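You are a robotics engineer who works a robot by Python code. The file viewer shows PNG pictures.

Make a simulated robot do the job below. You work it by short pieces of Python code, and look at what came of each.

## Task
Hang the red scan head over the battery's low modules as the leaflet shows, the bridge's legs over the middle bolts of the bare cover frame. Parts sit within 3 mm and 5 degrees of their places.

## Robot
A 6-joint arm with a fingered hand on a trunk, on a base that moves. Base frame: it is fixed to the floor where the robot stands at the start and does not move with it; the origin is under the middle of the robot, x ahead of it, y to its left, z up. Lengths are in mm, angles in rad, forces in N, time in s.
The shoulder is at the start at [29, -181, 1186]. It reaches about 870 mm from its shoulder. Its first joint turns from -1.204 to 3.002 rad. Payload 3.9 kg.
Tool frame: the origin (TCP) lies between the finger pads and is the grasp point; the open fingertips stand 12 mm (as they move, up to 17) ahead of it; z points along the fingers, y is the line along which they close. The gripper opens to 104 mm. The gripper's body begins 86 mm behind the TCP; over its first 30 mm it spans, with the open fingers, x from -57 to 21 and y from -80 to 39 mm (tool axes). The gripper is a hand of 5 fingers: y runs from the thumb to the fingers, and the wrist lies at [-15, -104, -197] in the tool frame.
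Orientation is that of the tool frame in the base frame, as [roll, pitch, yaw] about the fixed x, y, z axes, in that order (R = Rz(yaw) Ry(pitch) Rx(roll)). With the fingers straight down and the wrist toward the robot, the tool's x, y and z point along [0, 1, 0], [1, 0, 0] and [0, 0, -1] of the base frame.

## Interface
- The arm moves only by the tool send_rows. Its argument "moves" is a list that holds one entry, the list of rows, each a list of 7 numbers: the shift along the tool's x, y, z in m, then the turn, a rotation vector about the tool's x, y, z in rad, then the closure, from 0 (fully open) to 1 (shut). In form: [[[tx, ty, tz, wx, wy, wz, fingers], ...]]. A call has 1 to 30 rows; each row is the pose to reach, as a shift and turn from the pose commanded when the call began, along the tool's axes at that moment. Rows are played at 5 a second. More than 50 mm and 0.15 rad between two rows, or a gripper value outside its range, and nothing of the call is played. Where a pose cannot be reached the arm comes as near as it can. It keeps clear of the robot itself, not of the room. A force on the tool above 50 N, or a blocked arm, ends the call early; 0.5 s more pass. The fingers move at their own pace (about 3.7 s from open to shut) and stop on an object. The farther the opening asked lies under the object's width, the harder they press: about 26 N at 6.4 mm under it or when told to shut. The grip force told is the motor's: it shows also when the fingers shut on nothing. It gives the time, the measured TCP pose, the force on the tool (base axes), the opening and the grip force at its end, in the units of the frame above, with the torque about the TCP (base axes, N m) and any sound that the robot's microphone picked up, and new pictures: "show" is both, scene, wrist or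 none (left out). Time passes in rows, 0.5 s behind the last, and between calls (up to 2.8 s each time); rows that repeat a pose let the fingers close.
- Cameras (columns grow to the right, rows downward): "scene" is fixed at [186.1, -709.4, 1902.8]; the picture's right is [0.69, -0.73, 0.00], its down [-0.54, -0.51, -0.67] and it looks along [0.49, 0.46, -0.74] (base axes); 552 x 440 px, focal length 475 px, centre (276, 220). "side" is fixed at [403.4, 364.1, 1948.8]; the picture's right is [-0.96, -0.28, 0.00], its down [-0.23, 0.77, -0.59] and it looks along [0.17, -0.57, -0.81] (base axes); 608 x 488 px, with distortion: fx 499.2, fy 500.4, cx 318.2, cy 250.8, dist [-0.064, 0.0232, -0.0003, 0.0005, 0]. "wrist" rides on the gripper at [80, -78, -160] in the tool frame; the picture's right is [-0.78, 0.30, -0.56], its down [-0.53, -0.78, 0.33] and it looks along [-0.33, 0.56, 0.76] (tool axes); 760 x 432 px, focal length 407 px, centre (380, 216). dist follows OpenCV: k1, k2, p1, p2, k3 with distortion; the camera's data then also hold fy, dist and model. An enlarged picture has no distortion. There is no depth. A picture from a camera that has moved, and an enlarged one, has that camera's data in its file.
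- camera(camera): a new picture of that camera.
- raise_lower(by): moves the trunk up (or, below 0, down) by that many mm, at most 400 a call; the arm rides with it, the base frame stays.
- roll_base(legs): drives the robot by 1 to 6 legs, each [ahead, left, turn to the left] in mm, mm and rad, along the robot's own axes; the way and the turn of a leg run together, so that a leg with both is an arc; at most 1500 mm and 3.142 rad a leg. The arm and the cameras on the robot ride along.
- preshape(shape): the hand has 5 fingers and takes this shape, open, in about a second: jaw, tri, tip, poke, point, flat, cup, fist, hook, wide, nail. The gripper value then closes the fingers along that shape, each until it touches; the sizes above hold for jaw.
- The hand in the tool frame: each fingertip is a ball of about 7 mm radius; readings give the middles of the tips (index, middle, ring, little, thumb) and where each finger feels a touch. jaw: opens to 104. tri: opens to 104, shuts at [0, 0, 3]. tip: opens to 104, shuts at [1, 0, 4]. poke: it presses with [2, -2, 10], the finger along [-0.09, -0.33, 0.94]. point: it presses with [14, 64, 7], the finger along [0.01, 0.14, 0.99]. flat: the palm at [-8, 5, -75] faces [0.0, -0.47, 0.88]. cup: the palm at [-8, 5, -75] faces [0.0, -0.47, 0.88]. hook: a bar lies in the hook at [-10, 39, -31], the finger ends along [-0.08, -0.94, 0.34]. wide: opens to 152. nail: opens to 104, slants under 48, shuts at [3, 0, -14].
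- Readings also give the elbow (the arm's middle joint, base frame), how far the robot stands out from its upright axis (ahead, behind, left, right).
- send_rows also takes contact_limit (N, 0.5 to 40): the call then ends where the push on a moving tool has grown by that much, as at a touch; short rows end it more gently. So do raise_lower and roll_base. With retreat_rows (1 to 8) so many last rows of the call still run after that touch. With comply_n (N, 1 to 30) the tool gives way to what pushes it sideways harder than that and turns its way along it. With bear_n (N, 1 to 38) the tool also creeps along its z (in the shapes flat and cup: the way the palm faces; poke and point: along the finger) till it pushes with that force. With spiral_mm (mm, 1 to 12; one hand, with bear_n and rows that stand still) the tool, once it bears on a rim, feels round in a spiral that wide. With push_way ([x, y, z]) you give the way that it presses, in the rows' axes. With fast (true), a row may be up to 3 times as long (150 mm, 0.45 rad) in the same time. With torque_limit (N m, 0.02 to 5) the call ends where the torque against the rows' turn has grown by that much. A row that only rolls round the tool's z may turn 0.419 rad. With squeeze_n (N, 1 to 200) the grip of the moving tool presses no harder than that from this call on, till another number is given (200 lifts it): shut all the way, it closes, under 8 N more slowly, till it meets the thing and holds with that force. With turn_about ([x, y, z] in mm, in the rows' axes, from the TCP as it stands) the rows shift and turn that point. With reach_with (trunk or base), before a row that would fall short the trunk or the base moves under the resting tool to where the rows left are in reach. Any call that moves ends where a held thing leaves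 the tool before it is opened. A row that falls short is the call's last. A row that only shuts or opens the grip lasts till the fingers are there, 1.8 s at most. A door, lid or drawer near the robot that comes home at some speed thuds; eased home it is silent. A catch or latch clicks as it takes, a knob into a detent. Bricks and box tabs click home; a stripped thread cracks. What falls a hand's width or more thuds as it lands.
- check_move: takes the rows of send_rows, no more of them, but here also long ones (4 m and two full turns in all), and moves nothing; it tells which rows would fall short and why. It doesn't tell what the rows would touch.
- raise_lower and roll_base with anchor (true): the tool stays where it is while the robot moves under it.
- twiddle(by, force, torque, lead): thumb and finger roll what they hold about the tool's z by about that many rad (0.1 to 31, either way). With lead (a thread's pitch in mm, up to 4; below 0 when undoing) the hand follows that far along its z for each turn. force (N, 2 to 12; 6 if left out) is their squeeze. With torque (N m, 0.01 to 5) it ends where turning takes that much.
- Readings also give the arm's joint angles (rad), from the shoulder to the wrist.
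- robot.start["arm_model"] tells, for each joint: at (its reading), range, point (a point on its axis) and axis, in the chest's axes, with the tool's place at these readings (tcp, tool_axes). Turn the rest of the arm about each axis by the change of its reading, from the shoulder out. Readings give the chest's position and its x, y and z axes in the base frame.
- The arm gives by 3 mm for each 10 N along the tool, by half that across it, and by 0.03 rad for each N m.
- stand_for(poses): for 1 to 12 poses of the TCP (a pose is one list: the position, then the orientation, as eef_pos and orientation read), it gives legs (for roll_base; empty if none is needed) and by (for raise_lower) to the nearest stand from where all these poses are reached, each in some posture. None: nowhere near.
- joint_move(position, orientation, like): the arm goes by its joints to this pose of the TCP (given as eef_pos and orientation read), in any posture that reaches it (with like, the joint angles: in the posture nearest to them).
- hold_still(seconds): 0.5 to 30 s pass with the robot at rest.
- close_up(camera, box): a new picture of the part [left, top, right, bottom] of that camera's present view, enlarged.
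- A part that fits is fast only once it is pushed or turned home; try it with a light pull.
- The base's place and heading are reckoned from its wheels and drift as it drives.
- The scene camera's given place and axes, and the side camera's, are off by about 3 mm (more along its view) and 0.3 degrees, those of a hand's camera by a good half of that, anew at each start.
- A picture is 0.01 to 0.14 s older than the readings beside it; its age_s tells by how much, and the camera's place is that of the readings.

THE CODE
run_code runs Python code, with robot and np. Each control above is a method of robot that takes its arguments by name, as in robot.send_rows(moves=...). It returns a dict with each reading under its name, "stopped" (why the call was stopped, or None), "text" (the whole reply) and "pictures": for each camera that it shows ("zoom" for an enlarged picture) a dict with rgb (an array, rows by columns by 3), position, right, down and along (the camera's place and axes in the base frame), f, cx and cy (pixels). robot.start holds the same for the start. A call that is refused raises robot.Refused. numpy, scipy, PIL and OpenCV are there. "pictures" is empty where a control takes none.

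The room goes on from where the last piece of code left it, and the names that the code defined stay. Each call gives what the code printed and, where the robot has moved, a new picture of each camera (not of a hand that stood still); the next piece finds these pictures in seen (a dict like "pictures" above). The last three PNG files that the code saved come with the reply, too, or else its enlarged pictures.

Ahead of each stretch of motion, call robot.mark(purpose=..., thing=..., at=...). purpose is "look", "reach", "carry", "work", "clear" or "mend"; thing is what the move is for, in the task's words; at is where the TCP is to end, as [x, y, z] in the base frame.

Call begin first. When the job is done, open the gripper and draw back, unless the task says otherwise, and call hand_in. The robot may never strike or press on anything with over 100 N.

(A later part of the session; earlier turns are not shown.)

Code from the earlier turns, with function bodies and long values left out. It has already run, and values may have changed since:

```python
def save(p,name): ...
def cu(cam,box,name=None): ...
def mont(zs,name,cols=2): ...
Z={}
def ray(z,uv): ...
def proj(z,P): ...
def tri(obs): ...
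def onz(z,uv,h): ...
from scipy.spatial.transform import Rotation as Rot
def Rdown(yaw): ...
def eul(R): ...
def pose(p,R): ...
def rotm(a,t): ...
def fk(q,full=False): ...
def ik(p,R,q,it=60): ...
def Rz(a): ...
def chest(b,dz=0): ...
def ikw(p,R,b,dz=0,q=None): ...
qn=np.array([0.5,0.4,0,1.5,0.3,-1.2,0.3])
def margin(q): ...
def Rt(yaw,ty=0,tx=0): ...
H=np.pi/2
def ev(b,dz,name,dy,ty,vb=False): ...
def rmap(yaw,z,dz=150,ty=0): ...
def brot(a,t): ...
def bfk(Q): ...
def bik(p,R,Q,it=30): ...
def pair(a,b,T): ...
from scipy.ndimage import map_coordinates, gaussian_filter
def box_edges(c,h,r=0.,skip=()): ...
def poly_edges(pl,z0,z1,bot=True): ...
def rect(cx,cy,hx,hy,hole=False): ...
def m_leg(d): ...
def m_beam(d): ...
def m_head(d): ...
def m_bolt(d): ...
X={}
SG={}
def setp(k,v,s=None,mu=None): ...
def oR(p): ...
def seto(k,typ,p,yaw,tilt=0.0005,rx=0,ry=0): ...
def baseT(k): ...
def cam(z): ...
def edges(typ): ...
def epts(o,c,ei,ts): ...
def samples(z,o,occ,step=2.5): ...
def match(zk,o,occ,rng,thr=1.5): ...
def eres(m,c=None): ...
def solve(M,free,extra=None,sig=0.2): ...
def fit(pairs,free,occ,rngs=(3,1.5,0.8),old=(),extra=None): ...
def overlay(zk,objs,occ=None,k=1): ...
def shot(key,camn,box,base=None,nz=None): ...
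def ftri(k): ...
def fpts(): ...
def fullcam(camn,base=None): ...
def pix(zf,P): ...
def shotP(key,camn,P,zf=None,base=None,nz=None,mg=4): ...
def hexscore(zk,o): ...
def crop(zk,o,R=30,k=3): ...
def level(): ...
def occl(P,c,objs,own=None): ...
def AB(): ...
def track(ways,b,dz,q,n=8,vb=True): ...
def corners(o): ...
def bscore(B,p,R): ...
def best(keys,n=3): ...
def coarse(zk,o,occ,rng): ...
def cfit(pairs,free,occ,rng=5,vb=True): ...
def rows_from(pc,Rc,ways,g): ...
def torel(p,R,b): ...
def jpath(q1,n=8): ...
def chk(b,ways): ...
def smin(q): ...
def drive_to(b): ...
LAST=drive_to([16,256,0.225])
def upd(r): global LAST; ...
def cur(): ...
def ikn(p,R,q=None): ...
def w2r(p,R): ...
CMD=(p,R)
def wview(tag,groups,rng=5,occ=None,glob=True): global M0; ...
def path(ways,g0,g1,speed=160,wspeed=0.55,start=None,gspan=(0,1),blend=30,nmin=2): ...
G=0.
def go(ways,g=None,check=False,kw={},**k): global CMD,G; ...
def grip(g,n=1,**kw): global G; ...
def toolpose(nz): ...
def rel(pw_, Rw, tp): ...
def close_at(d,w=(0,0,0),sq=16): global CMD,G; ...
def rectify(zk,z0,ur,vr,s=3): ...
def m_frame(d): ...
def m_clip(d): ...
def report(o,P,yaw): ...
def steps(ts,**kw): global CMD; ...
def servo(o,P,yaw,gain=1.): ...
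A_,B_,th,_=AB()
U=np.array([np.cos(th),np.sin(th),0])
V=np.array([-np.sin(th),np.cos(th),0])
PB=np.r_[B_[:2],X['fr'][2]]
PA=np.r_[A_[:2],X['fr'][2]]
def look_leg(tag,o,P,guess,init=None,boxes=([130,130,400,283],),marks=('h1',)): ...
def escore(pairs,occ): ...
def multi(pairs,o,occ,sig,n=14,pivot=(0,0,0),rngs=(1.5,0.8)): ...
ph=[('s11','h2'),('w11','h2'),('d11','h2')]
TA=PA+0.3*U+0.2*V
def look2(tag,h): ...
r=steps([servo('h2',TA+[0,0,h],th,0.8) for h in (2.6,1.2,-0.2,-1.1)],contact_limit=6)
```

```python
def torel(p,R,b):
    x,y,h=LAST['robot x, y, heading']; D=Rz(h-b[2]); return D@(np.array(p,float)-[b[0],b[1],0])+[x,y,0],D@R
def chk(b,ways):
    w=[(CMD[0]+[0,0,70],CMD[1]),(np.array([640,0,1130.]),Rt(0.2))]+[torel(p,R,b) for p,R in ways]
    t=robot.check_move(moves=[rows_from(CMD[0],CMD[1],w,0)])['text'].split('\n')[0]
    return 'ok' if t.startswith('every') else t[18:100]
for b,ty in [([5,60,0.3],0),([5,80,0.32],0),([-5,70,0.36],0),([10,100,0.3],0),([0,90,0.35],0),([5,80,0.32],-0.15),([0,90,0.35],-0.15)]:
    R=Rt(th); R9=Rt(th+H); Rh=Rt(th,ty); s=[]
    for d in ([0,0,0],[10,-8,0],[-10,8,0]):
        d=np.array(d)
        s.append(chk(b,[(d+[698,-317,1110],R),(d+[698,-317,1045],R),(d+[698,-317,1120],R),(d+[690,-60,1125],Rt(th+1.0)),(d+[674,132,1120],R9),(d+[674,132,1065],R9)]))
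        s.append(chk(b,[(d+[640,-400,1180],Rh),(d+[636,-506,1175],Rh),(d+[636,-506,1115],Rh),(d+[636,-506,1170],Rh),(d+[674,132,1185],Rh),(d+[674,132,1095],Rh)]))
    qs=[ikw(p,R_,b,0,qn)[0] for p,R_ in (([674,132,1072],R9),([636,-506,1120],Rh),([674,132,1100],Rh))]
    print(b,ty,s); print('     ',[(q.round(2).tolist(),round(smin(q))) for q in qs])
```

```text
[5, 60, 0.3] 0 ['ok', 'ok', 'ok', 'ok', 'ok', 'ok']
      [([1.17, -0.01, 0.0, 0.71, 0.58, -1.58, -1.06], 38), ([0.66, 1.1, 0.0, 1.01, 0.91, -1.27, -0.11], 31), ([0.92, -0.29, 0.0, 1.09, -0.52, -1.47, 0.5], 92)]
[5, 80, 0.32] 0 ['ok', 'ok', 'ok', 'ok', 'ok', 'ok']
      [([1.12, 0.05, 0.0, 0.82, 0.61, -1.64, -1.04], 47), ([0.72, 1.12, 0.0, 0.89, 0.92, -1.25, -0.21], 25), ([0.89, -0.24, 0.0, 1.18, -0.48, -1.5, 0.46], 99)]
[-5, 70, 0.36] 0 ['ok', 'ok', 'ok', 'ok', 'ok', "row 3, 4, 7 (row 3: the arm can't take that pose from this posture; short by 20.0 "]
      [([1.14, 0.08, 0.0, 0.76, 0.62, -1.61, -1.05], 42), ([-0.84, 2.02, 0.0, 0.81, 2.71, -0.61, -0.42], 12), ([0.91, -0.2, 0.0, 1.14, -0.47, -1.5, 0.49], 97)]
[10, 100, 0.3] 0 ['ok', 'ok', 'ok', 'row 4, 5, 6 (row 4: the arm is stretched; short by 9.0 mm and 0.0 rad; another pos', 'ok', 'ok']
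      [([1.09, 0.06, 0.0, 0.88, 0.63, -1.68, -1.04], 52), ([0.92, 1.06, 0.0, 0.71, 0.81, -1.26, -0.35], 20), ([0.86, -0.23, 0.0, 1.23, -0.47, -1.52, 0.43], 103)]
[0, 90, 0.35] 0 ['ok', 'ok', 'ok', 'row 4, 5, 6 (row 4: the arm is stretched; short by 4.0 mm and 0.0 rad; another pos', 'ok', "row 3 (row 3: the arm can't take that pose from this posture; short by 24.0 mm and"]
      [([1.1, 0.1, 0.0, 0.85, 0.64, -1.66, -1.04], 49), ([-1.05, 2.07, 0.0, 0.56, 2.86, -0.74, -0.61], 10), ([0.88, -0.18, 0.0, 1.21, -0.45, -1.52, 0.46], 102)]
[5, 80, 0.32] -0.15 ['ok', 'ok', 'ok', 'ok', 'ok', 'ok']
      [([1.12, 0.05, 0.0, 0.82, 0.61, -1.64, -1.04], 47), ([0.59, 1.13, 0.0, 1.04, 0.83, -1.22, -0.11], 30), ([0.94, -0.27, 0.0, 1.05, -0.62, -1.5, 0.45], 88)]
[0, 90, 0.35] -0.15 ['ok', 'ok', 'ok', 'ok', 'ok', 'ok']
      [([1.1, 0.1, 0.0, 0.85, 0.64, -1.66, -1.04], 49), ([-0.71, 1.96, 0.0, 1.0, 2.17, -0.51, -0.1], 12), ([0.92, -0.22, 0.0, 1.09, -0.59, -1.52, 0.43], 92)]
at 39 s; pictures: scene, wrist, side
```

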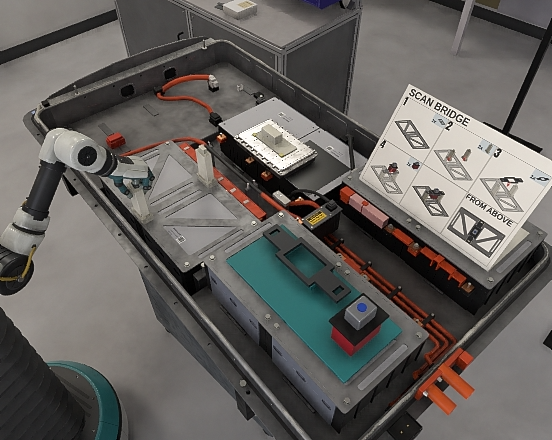

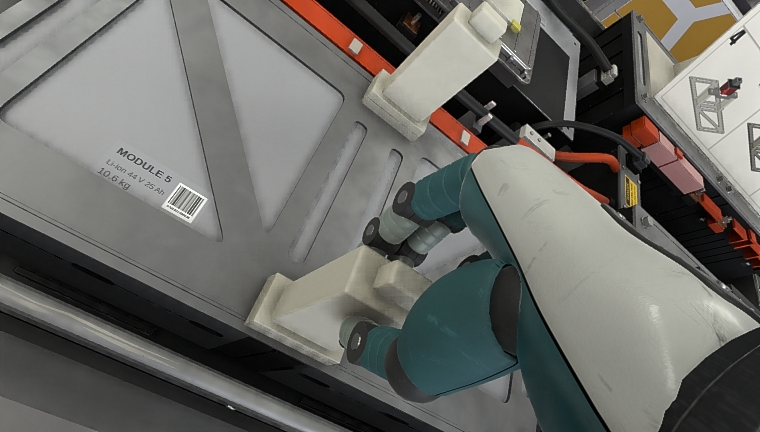

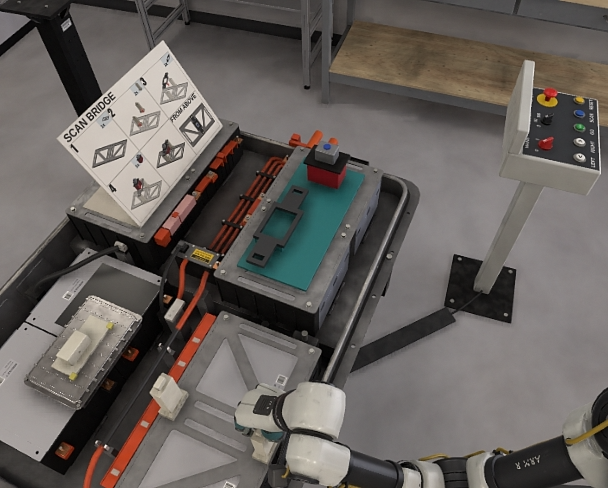

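```python
b2=[7,68,0.30]
robot.mark(purpose='clear',thing="bridge's second leg",at=[572,146,1120])
r=grip(0.55); print(r['grip_width'],r.get('touch'))
if r['grip_width']>38:
    pb,Rb_=w2r(X['bm'][:3]+[0,0,55],Rt(th)); pre=torel(pb,Rb_,b2); print(pre[0])
    robot.mark(purpose='reach',thing="bridge's beam",at=[698,-316,1050])
    r=go([(CMD[0]+[0,0,95],CMD[1]),pre],g=0.0,speed=170,blend=35)
    if r and not r['stopped']:
        upd(drive_to(b2)); print(LAST['text']); CMD=cur()
```

```text
47.0 None
[ 671.9065 -176.0091 1105.8064]
time_s: 46.6
eef_pos: [696.3, -317.5, 1104.6]
orientation: [-3.14, -0.002, 1.455]
force: [-0.4, -0.6, -0.1]
moment: [0.03, -0.02, 0.01]
grip_width: 100.2
finger_force: 0.2
shape: tri
fingertips: [[9.7, 58.6, 3.0], [-8.2, 57.8, 4.4], [-25.3, -6.9, -56.4], [-35.8, -8.5, -62.3], [-0.4, -60.0, 1.9]]
joint angles: [0.717, 0.744, 0.0, 1.292, 0.497, -1.435, 0.175]
elbow: [302.6, -259.7, 1177.4]
trunk travel left (down, up): [-442.0, 15.0]
robot x, y, heading: [5.4, 74.1, 0.295]
stands out: [616.0, 299.0, 285.0, 640.0]
chest position: [-18.2, 56.3, 1339.8]
chest axes: [[0.9563, 0.2924, -0.002], [-0.2924, 0.9563, 0.0045], [0.0033, -0.0037, 1.0]]
at 47 s; pictures: scene, wrist, side
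```

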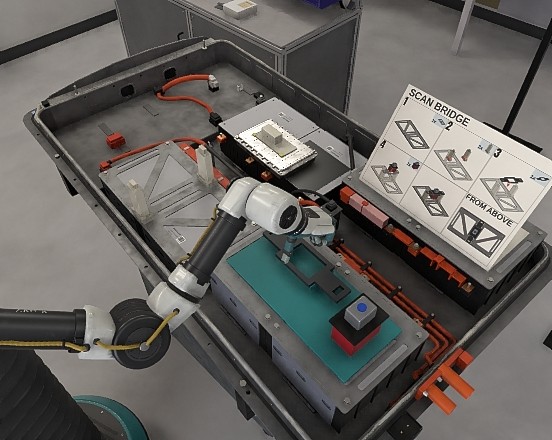

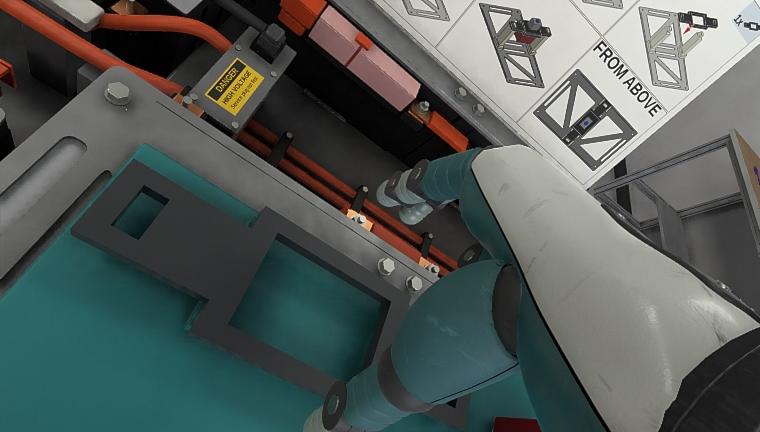

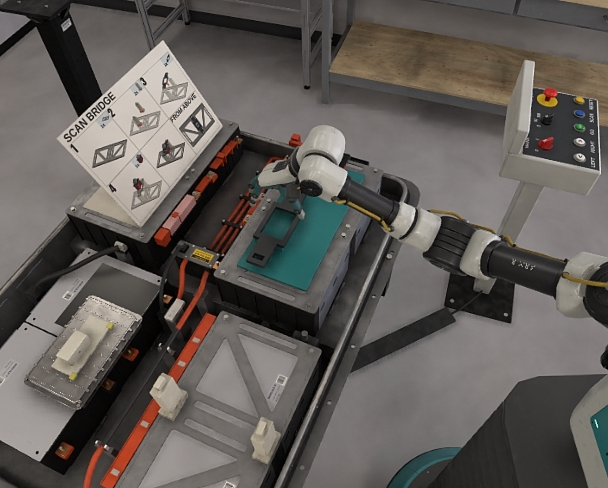

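```python
def legs_now(tag,occ=()):
    ps=[]
    for o,P in (('h1',PB),('h2',PA)):
        x=X[o].copy(); seto(o,'leg',np.r_[x[:2],P[2]],x[5],0.01); SG[o][2]=0.3
        shotP('d'+tag+o,'side',corners(o)); shotP('s'+tag+o,'scene',corners(o)); pp=[('d'+tag+o,o),('s'+tag+o,o)]; ps+=pp
        multi(pp,o,[o]+list(occ),np.array([.7,.7,.1,.002,.002,.015]),6); fit(pp,[o],[o]+list(occ),(0.6,0.4)); report(o,P,th)
    print('spacing',np.linalg.norm(X['h1'][:2]-X['h2'][:2]),'slots',X['d_beam'][6]); return ps
ps=legs_now('14')
setp('base2',X['base1'],[8,8,1,0.002,0.002,0.01]); BASE='base2'; parts=['bm','hd']
pw,wf,sd=wview('14',[['bm'],['k4'],['u4','u5']],rng=8,glob=False)
M_,_=fit(pw,['base2','n14'],parts,(0.5,)); print(X['base2'],X['n14'])
tp=toolpose('n14'); print('beam in tool',tp[1].T@(X['bm'][:3]-tp[0]),Rot.from_matrix(tp[1].T@Rt(X['bm'][5]+H)).as_rotvec())
mont([overlay(z,[o]) for z,o in ps],'a.png'); mont([overlay(z,[o]) for z,o in pw],'b.png')
```

```text
[4.8  4.8  4.8  4.8  4.79 4.72 4.69]
h1 du,dv,dz [ 0.44  0.43 -0.26] tilt about u,v (deg) [-0.01  0.01] yaw -0.24
[3.39 3.39 3.39 3.39 3.19 3.08 2.86]
h2 du,dv,dz [ 0.31 -0.04 -0.25] tilt about u,v (deg) [0.01 0.01] yaw 0.38
spacing 209.84215874966532 slots 209.70478297885853
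[('w14_bm', 'bm', [0.3, 2.5]), ('w14_k4', 'k4', [0.4, 1.6]), ('w14_u4', 'u4', [1.0, 2.8]), ('w14_u4', 'u5', [1.0, 2.8])]
[('bm', 0.03), ('k4', 0.02), ('u4', 0.03), ('u5', 0.02)]
[ 2.2561 -0.121   0.2307 -0.0003 -0.0002  0.0059] [-0.1016  0.0488  0.1371 -0.0001  0.0002 -0.0003]
beam in tool [ 0.7119 -1.2841 53.1924] [-0.0014 -0.0014  0.0039]
at 47 s; pictures: a.png, b.png
```

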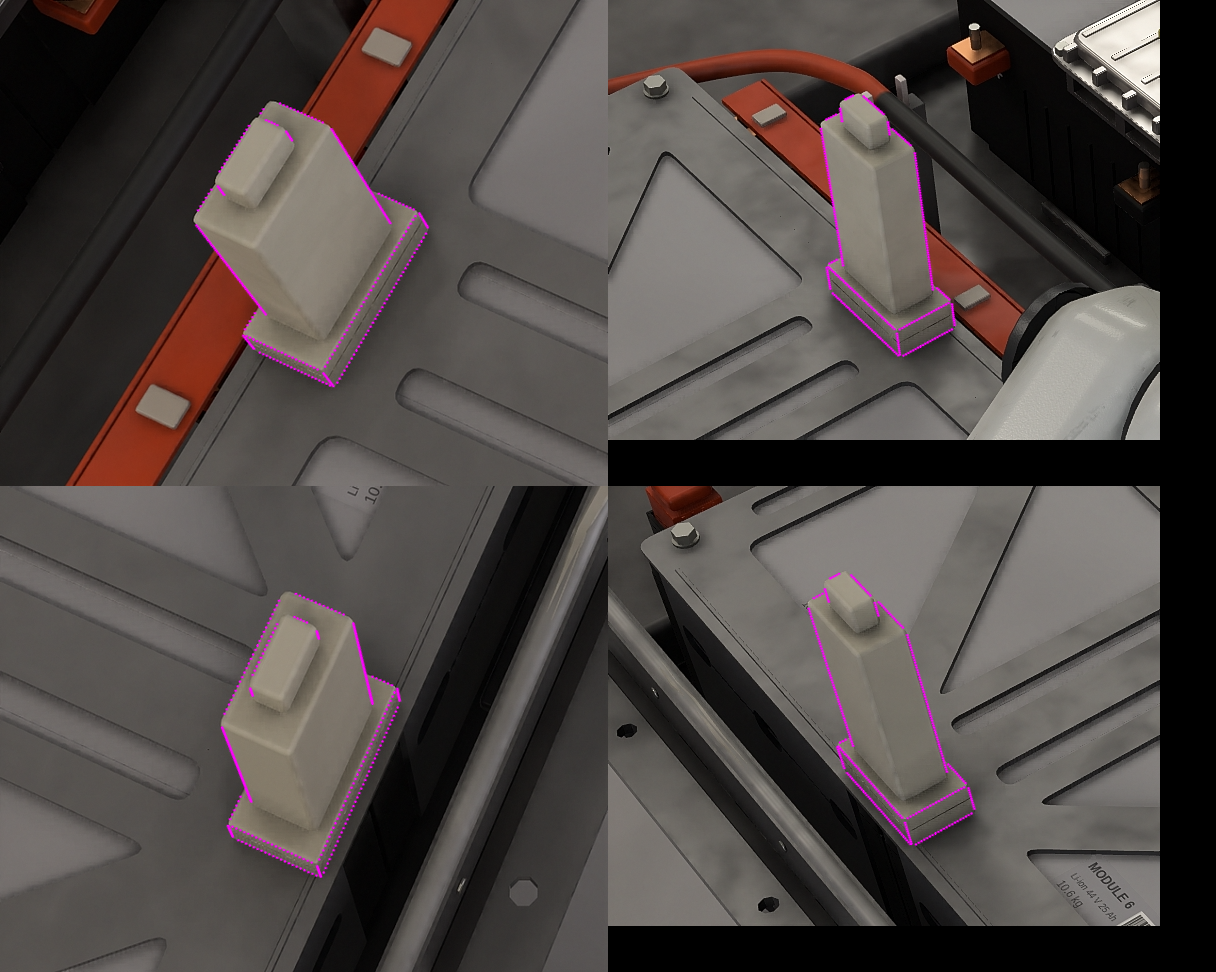

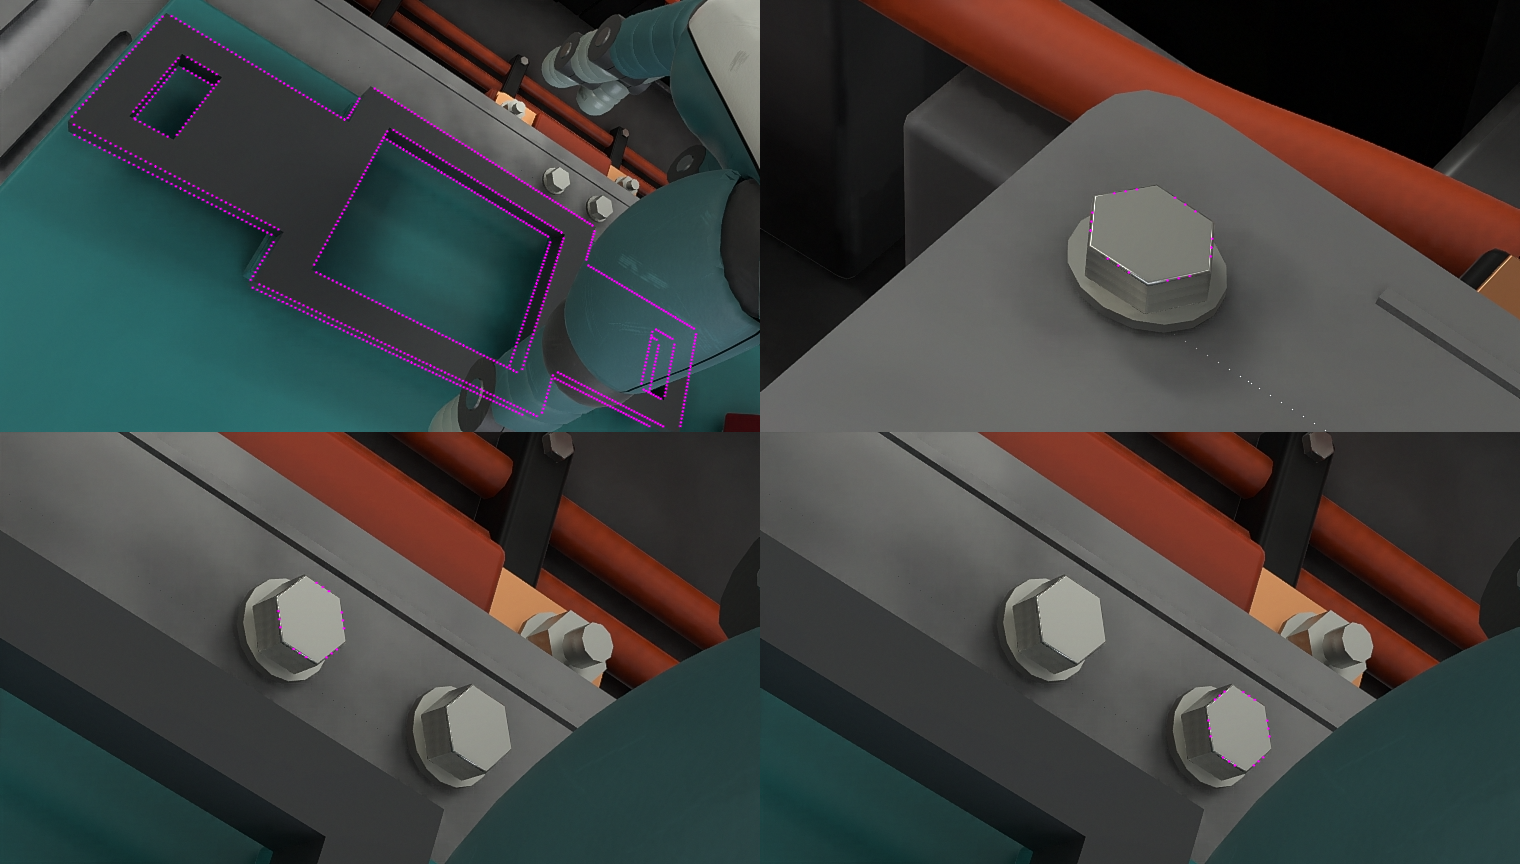

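```python
tgt=rel(X['bm'][:3]+[0,0,-2.3],Rt(X['bm'][5]+H),tp)
r=go([tgt],g=0.08,speed=70); print(r['text'])
pw,wf,sd=wview('15',[['bm'],['k4'],['u4']],glob=False)
tp=toolpose('n15'); print('beam in tool',tp[1].T@(X['bm'][:3]-tp[0]),Rot.from_matrix(tp[1].T@Rt(X['bm'][5]+H)).as_rotvec())
mont([overlay(pw[0][0],['bm']),cu('scene',[265,215,357,290])],'a.png')
```

```text
time_s: 48.8
eef_pos: [694.0, -316.1, 1051.4]
orientation: [-3.14, -0.001, 1.455]
force: [-0.6, 0.9, 0.1]
moment: [-0.01, 0.0, 0.01]
grip_width: 95.0
finger_force: 0.2
shape: tri
fingertips: [[9.6, 54.1, 4.0], [-9.5, 54.3, 4.0], [-25.3, -6.9, -56.4], [-37.0, -7.1, -61.5], [0.1, -55.0, 2.6]]
joint angles: [0.625, 0.721, 0.0, 1.262, 0.492, -1.316, 0.185]
elbow: [294.7, -259.0, 1154.5]
joints allow a turn about the tool's z of: [1.396, -0.873]
trunk travel left (down, up): [-442.0, 15.0]
robot x, y, heading: [5.4, 74.2, 0.295]
stands out: [615.0, 299.0, 285.0, 638.0]
chest position: [-20.6, 57.4, 1338.2]
chest axes: [[0.9563, 0.2925, -0.0021], [-0.2925, 0.9563, 0.0039], [0.0032, -0.0031, 1.0]]
[('w15_bm', 'bm', [-0.1, -0.1]), ('w15_k4', 'k4', [-0.2, 0.1]), ('w15_u4', 'u4', [-0.5, -0.2])]
[('bm', 0.03), ('k4', 0.01), ('u4', 0.04)]
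beam in tool [-0.1926  1.2469  0.4872] [-0.0008 -0.0002  0.0029]
at 49 s; pictures: scene, wrist, side, a.png
```

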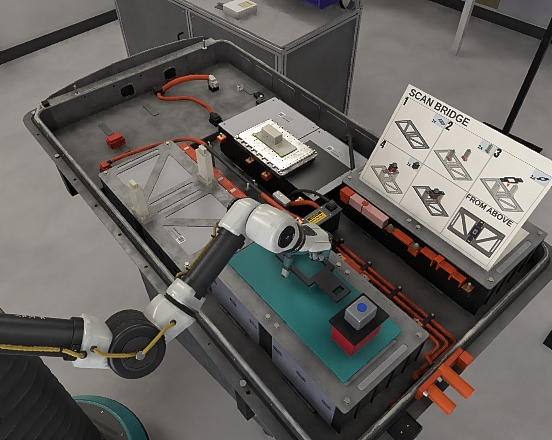

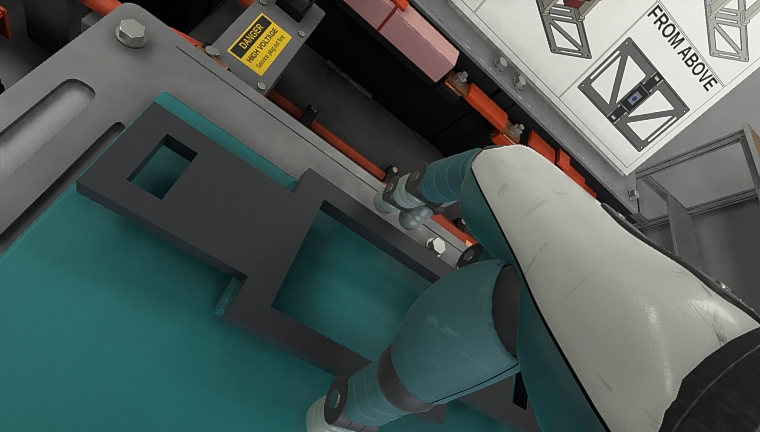

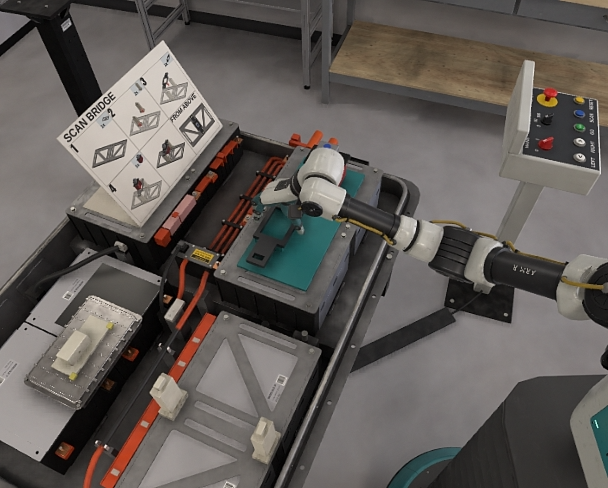

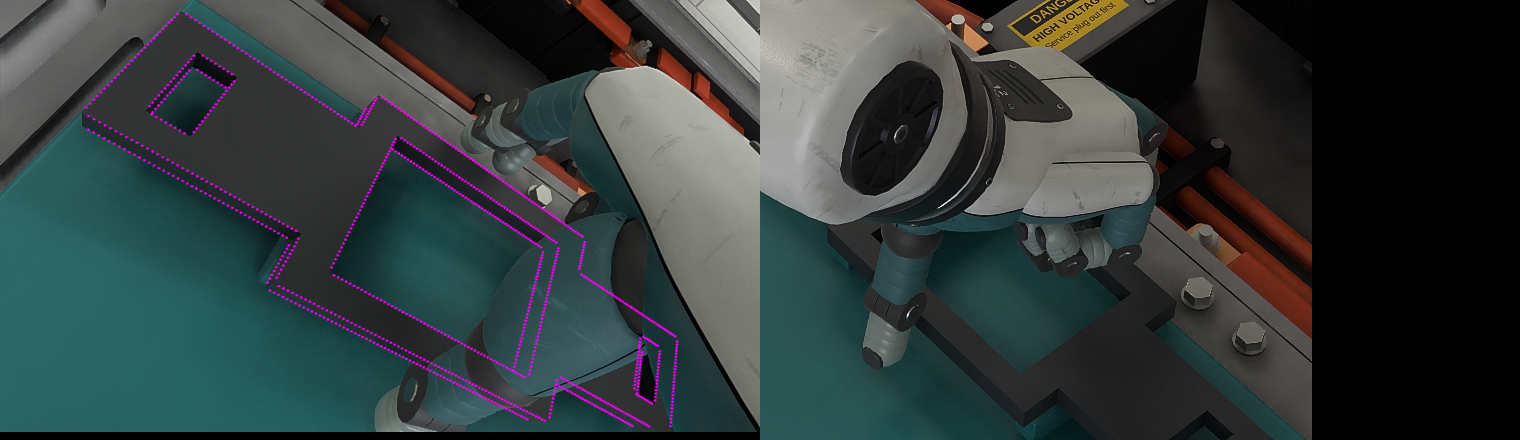

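```python
def close_at(d,w=(0,0,0),sq=16):
    global CMD,G
    t=(CMD[0]+CMD[1]@np.array(d,float),CMD[1]@Rot.from_rotvec(w).as_matrix())
    rows=rows_from(CMD[0],CMD[1],[t,t],[min(1,G+0.04),1.0]); r=upd(robot.send_rows(moves=[rows],squeeze_n=sq)); CMD=t; G=1.0; return r
r=close_at([0,1.2,2.6]); print(r['text'])
pw,wf,sd=wview('16',[['k4'],['u4']],glob=False); tp=toolpose('n16')
x=X['bm']; seto('hb','beam',x[:3],x[5],0.05); shotP('w16b','wrist',corners('hb'),wf,BASE,'n16'); shotP('s16b','scene',corners('hb')); shotP('d16b','side',corners('hb'))
pp=[(c+'16b','hb') for c in 'wsd']; multi(pp,'hb',['hb'],np.array([1,1,.5,.005,.005,.015]),10)
report('hb',X['bm'][:3],X['bm'][5]); print('beam in tool',tp[1].T@(X['hb'][:3]-tp[0]))
mont([overlay(z,[o]) for z,o in pp],'a.png')
```

```text
time_s: 50.7
eef_pos: [694.5, -316.3, 1048.2]
orientation: [-3.14, -0.002, 1.455]
force: [-0.1, 0.5, -0.5]
moment: [0.03, -0.02, -0.02]
grip_width: 72.9
finger_force: 16.2
shape: tri
fingertips: [[9.2, 43.1, 4.0], [-8.9, 42.5, 4.0], [-25.1, -6.7, -60.3], [-35.9, -8.5, -65.7], [0.0, -44.3, 2.7]]
touch: [[9.1, 38.7, 4.0], [-8.8, 39.0, 3.4], -, -, [0.4, -39.0, 3.0]]
joint angles: [0.621, 0.719, 0.0, 1.255, 0.492, -1.307, 0.183]
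elbow: [293.1, -257.7, 1154.8]
joints allow a turn about the tool's z of: [1.396, -0.873]
trunk travel left (down, up): [-442.0, 15.0]
robot x, y, heading: [5.4, 74.2, 0.295]
stands out: [612.0, 299.0, 285.0, 638.0]
chest position: [-20.6, 57.3, 1338.2]
chest axes: [[0.9563, 0.2925, -0.0021], [-0.2925, 0.9563, 0.0039], [0.0031, -0.0032, 1.0]]
[('w16_k4', 'k4', [0.4, 0.4]), ('w16_u4', 'u4', [0.1, -0.2])]
[('k4', 0.02), ('u4', 0.04)]
[1.97 1.97 1.97 1.97 1.97 1.97 1.23 0.88 0.78 0.77 0.75]
hb du,dv,dz [-1.58 -0.03 -0.05] tilt about u,v (deg) [-0.11  0.05] yaw 0.05
beam in tool [-0.5302 -0.6577 -2.461 ]
at 51 s; pictures: scene, wrist, side, a.png
```

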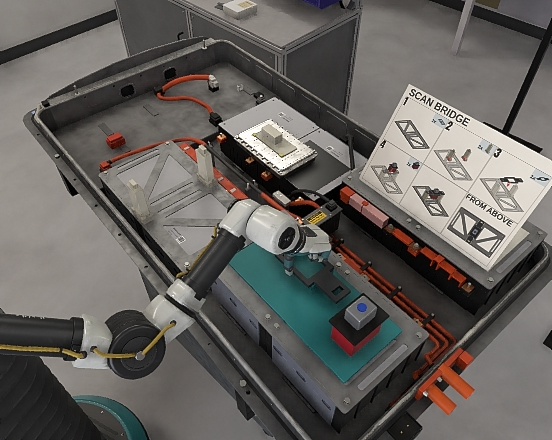

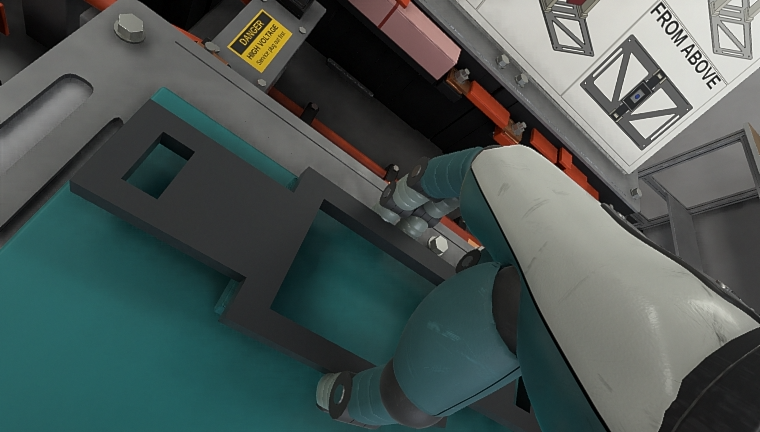

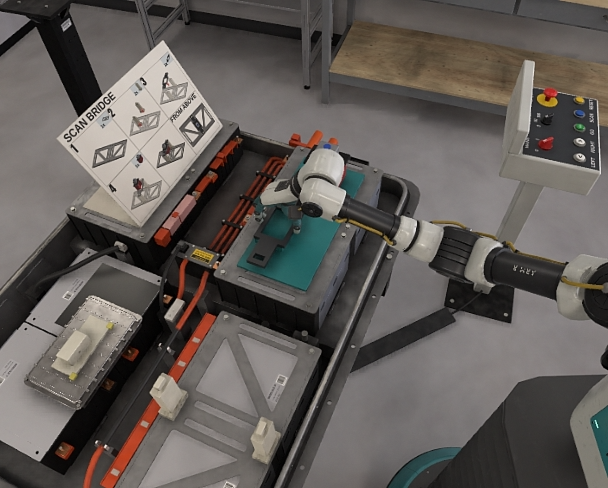

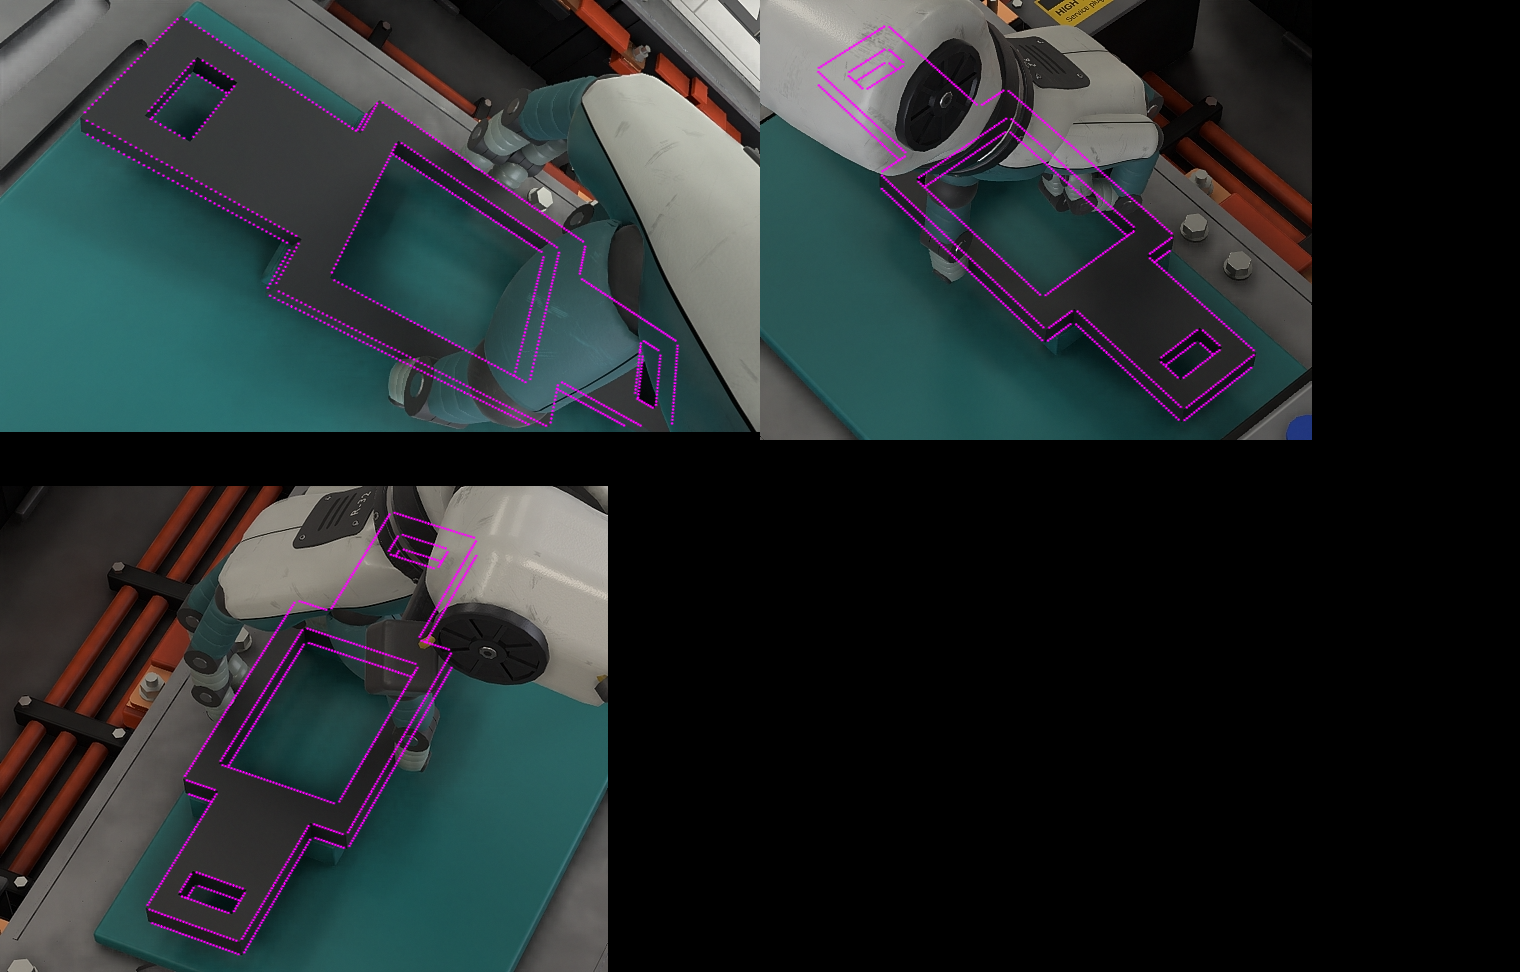

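```python
BT=(tp[1].T@(X['hb'][:3]-tp[0]),tp[1].T@oR(X['hb']))
PC=(X['h1'][:3]+X['h2'][:3])/2+[0,0,X['d_leg'][5]+X['d_beam'][9]]; d=X['h1'][:3]-X['h2'][:3]; thb=np.arctan2(d[1],d[0]); print(PC,thb)
pC,RC=w2r(PC+[0,0,-2.4+36],Rt(thb+H))
robot.mark(purpose='carry',thing="bridge's beam, onto the legs",at=[float(round(v)) for v in pC-[0,0,36]])
r=go([(CMD[0]+[0,0,72],CMD[1]),(np.r_[pC[:2]+[2,-45],1124],Rt(thb+H-0.1)),(pC,RC)],speed=140,blend=40); print(r and r['text'])
```

```text
[ 674.874   132.3726 1073.467 ] -0.11146993256023205
time_s: 55.5
eef_pos: [674.0, 132.7, 1106.9]
orientation: [-3.141, -0.004, 3.027]
force: [-0.8, 0.1, -1.7]
moment: [0.02, 0.02, 0.0]
grip_width: 73.2
finger_force: 15.8
shape: tri
fingertips: [[9.2, 43.1, 4.0], [-8.9, 42.5, 4.0], [-24.9, -5.1, -65.7], [-36.6, -6.2, -70.2], [1.3, -44.2, 3.0]]
touch: [[9.0, 38.6, 3.5], [-8.7, 39.1, 4.6], -, -, [0.9, -38.7, 3.0]]
joint angles: [1.162, 0.003, 0.0, 0.853, 0.59, -1.7, -0.988]
elbow: [369.2, -8.5, 1236.7]
joints allow a turn about the tool's z of: [2.443, -0.175]
trunk travel left (down, up): [-442.0, 15.0]
robot x, y, heading: [5.4, 74.2, 0.295]
stands out: [724.0, 299.0, 285.0, 286.0]
chest position: [-18.9, 61.2, 1339.1]
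chest axes: [[0.9563, 0.2925, -0.0033], [-0.2925, 0.9563, 0.002], [0.0038, -0.001, 1.0]]
at 56 s; pictures: scene, wrist, side
```

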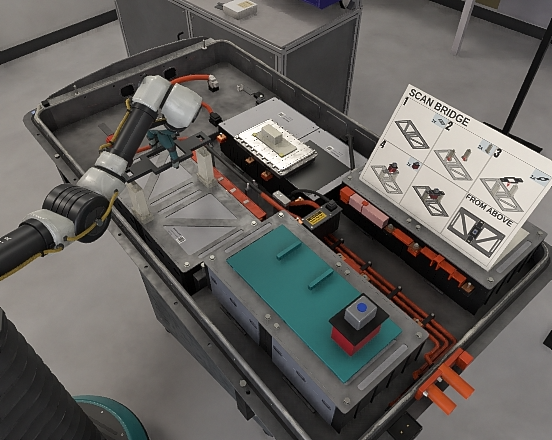

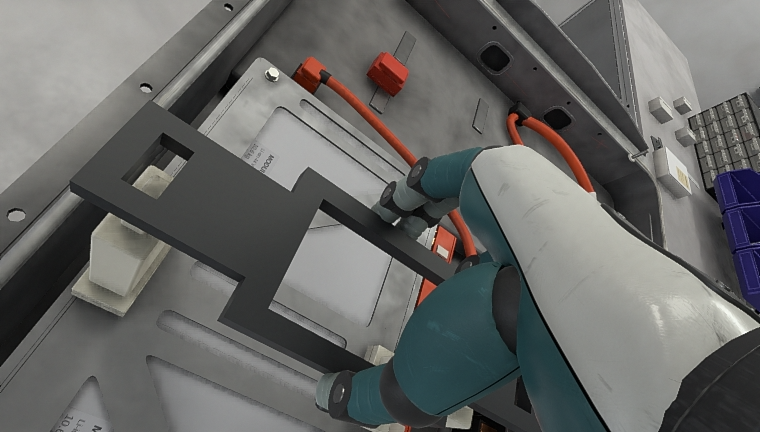

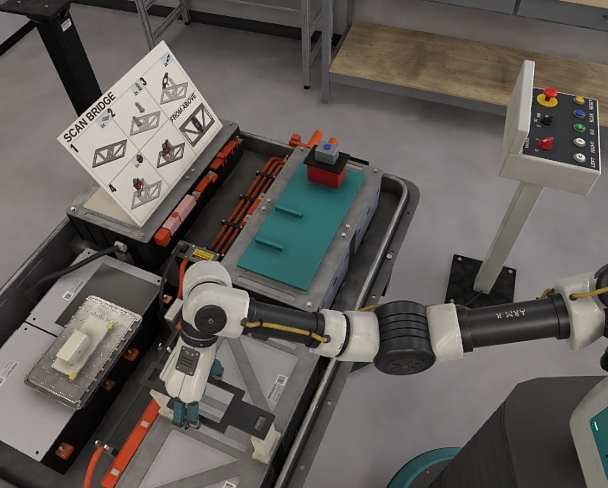

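```python
def setR(o,typ,p,R,tilt=0.05):
    yaw=np.arctan2(R[1,0],R[0,0]); w=Rot.from_matrix(R@Rz(-yaw)).as_rotvec(); seto(o,typ,p,yaw,tilt,w[0],w[1])
def look_beam(tag):
    Rb,tb=baseT(BASE); p,R=cur(); setR('hb','beam',Rb@(p+R@BT[0])+tb,Rb@R@BT[1]); occ=['hb','h1','h2']
    pp=[]; cs=corners('hb'); uu=(cs-X['hb'][:3])@U
    for c,n in (('s','scene'),('d','side')):
        for e,m in (('A',uu<0),('B',uu>0)): shotP(c+tag+e,n,cs[m]); pp.append((c+tag+e,'hb'))
    cfit(pp,['hb'],occ,4); fit(pp,['hb'],occ,(1,0.6)); multi(pp,'hb',occ,np.array([.6,.6,.6,.006,.006,.006]),8); Mh,sd=fit(pp,['hb'],occ,(0.5,0.4)); report('hb',PC,thb)
    nz='n'+tag; setp(nz,np.zeros(6),[2]*3+[.005]*3); wf=fullcam('wrist',BASE); shot('w'+tag,'wrist',[50,90,460,325],BASE,nz); pw=[('w'+tag,'hb'),('w'+tag,'h2')]
    cfit(pw,[nz],occ,4); fit(pw,[nz],occ,(1,0.6)); Mh,sd=fit(pw+pp,[nz,'hb'],occ,(0.5,0.4)); report('hb',PC,thb)
    print([(m['z'],m['o'],round(float(np.median(np.abs(eres(m)))),2)) for m in Mh])
    for o,s in (('h2',-1),('h1',1)):
        e=X['hb'][:3]+oR(X['hb'])@[s*X['d_beam'][6]/2,0,-X['d_beam'][9]]-X[o][:3]-oR(X[o])@[0,0,125]; print(' slot underside minus tenon top',o,np.round([e@U,e@V,e[2]],2))
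    mont([overlay(z,occ) for z,_ in pp],'a.png'); mont([overlay('w'+tag,occ)],'b.png',1)
look_beam('17')
```

```text
[('s17A', 'hb', [-2.7, -0.2]), ('s17B', 'hb', [-2.3, -0.6]), ('d17A', 'hb', [1.4, 1.1]), ('d17B', 'hb', [1.1, 0.2])]
[3.89 3.89 3.89 3.89 3.89 3.89 3.89 3.89 3.89]
hb du,dv,dz [-1.37  0.16 37.51] tilt about u,v (deg) [ 0.14 -0.39] yaw -0.28
[('w17', 'hb', [2.0, 1.4]), ('w17', 'h2', [3.1, 1.8])]
hb du,dv,dz [-1.37  0.16 37.51] tilt about u,v (deg) [ 0.14 -0.39] yaw -0.28
[('w17', 'hb', 0.03), ('w17', 'h2', 0.06), ('s17A', 'hb', 0.03), ('s17B', 'hb', 0.03), ('d17A', 'hb', 0.04), ('d17B', 'hb', 0.03)]
 slot underside minus tenon top h2 [-1.25  0.71 21.79]
 slot underside minus tenon top h1 [-1.39 -0.35 23.22]
at 56 s; pictures: a.png, b.png
```

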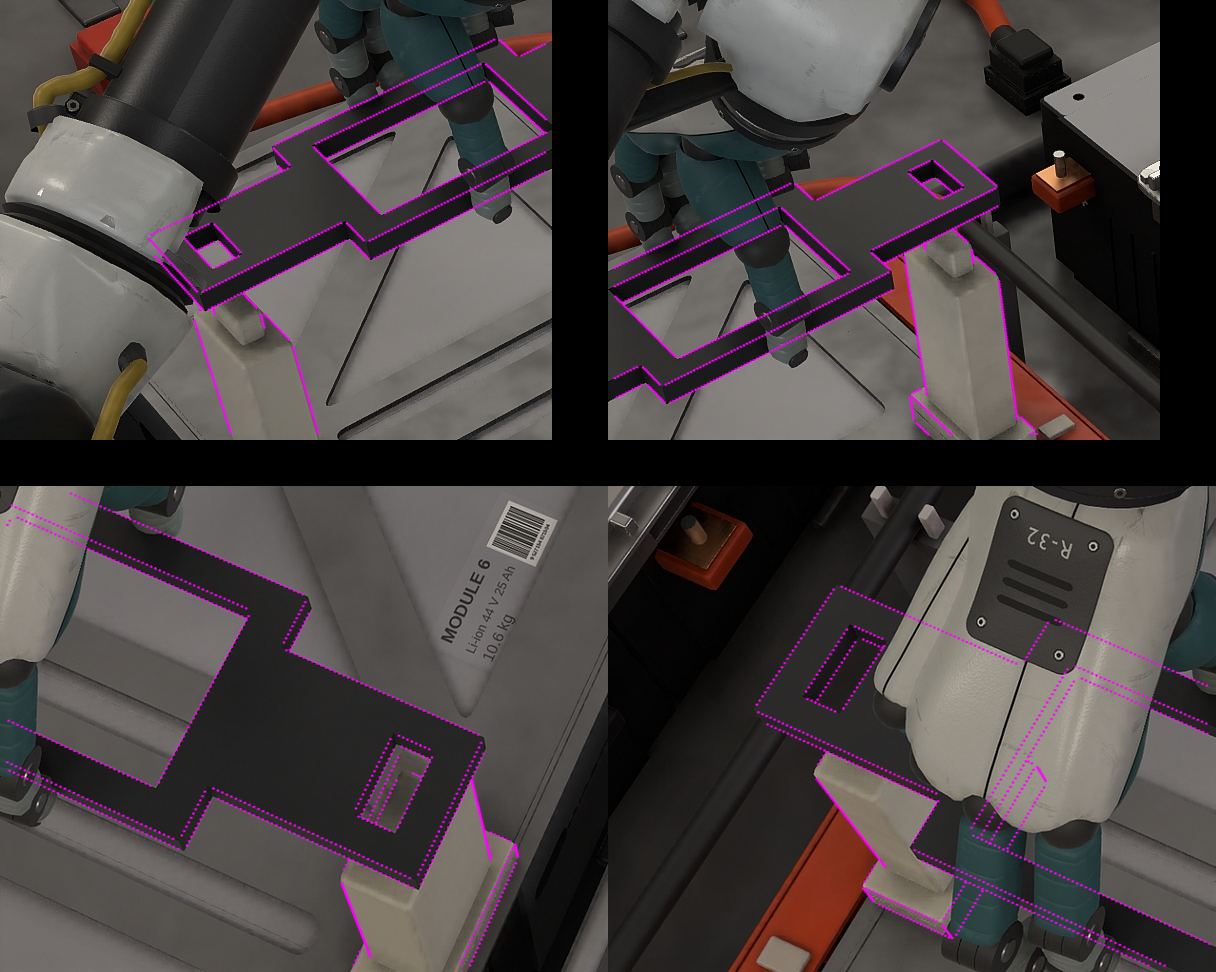

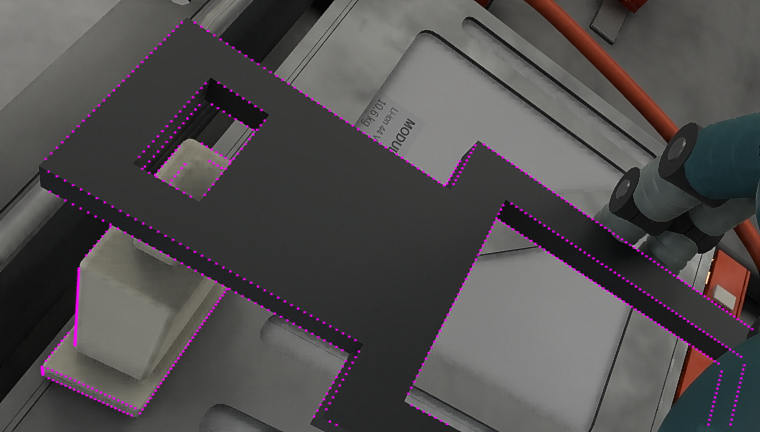

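```python
r=go([servo('hb',PC+[0,0,19],thb,0.85)],speed=35); print(r['text'])
look_beam('18')
```

```text
time_s: 57.3
eef_pos: [674.3, 132.6, 1089.2]
orientation: [-3.141, -0.004, 3.027]
force: [0.6, -0.3, -1.4]
moment: [0.03, 0.0, -0.03]
grip_width: 73.2
finger_force: 16.1
shape: tri
fingertips: [[9.2, 43.1, 4.0], [-8.9, 42.5, 4.0], [-24.9, -5.1, -65.7], [-36.6, -6.2, -70.2], [1.3, -44.2, 3.0]]
touch: [[9.1, 39.1, 4.3], [-9.4, 38.6, 4.2], -, -, [0.3, -39.3, 2.9]]
joint angles: [1.143, 0.005, 0.0, 0.833, 0.588, -1.665, -1.012]
elbow: [367.6, -8.4, 1226.9]
joints allow a turn about the tool's z of: [2.443, -0.175]
trunk travel left (down, up): [-442.0, 15.0]
robot x, y, heading: [5.4, 74.2, 0.295]
stands out: [724.0, 299.0, 285.0, 287.0]
chest position: [-18.9, 61.2, 1339.1]
chest axes: [[0.9563, 0.2925, -0.0033], [-0.2925, 0.9563, 0.002], [0.0038, -0.0009, 1.0]]
[('s18A', 'hb', [-1.8, 0.7]), ('s18B', 'hb', [-1.4, 0.3]), ('d18A', 'hb', [1.4, 0.8]), ('d18B', 'hb', [1.1, -0.1])]
[3.85 3.85 3.85 3.85 3.85 3.85 3.85 3.85 3.85]
hb du,dv,dz [-0.61 -0.42 18.75] tilt about u,v (deg) [ 0.14 -0.45] yaw -0.32
[('w18', 'hb', [1.4, 2.6]), ('w18', 'h2', [1.5, 1.8])]
hb du,dv,dz [-0.62 -0.41 18.75] tilt about u,v (deg) [ 0.15 -0.45] yaw -0.32
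[('w18', 'hb', 0.03), ('w18', 'h2', 0.08), ('s18A', 'hb', 0.03), ('s18B', 'hb', 0.03), ('d18A', 'hb', 0.04), ('d18B', 'hb', 0.05)]
 slot underside minus tenon top h2 [-0.49  0.22  2.93]
 slot underside minus tenon top h1 [-0.63 -1.    4.56]
at 57 s; pictures: scene, wrist, side, a.png, b.png
```

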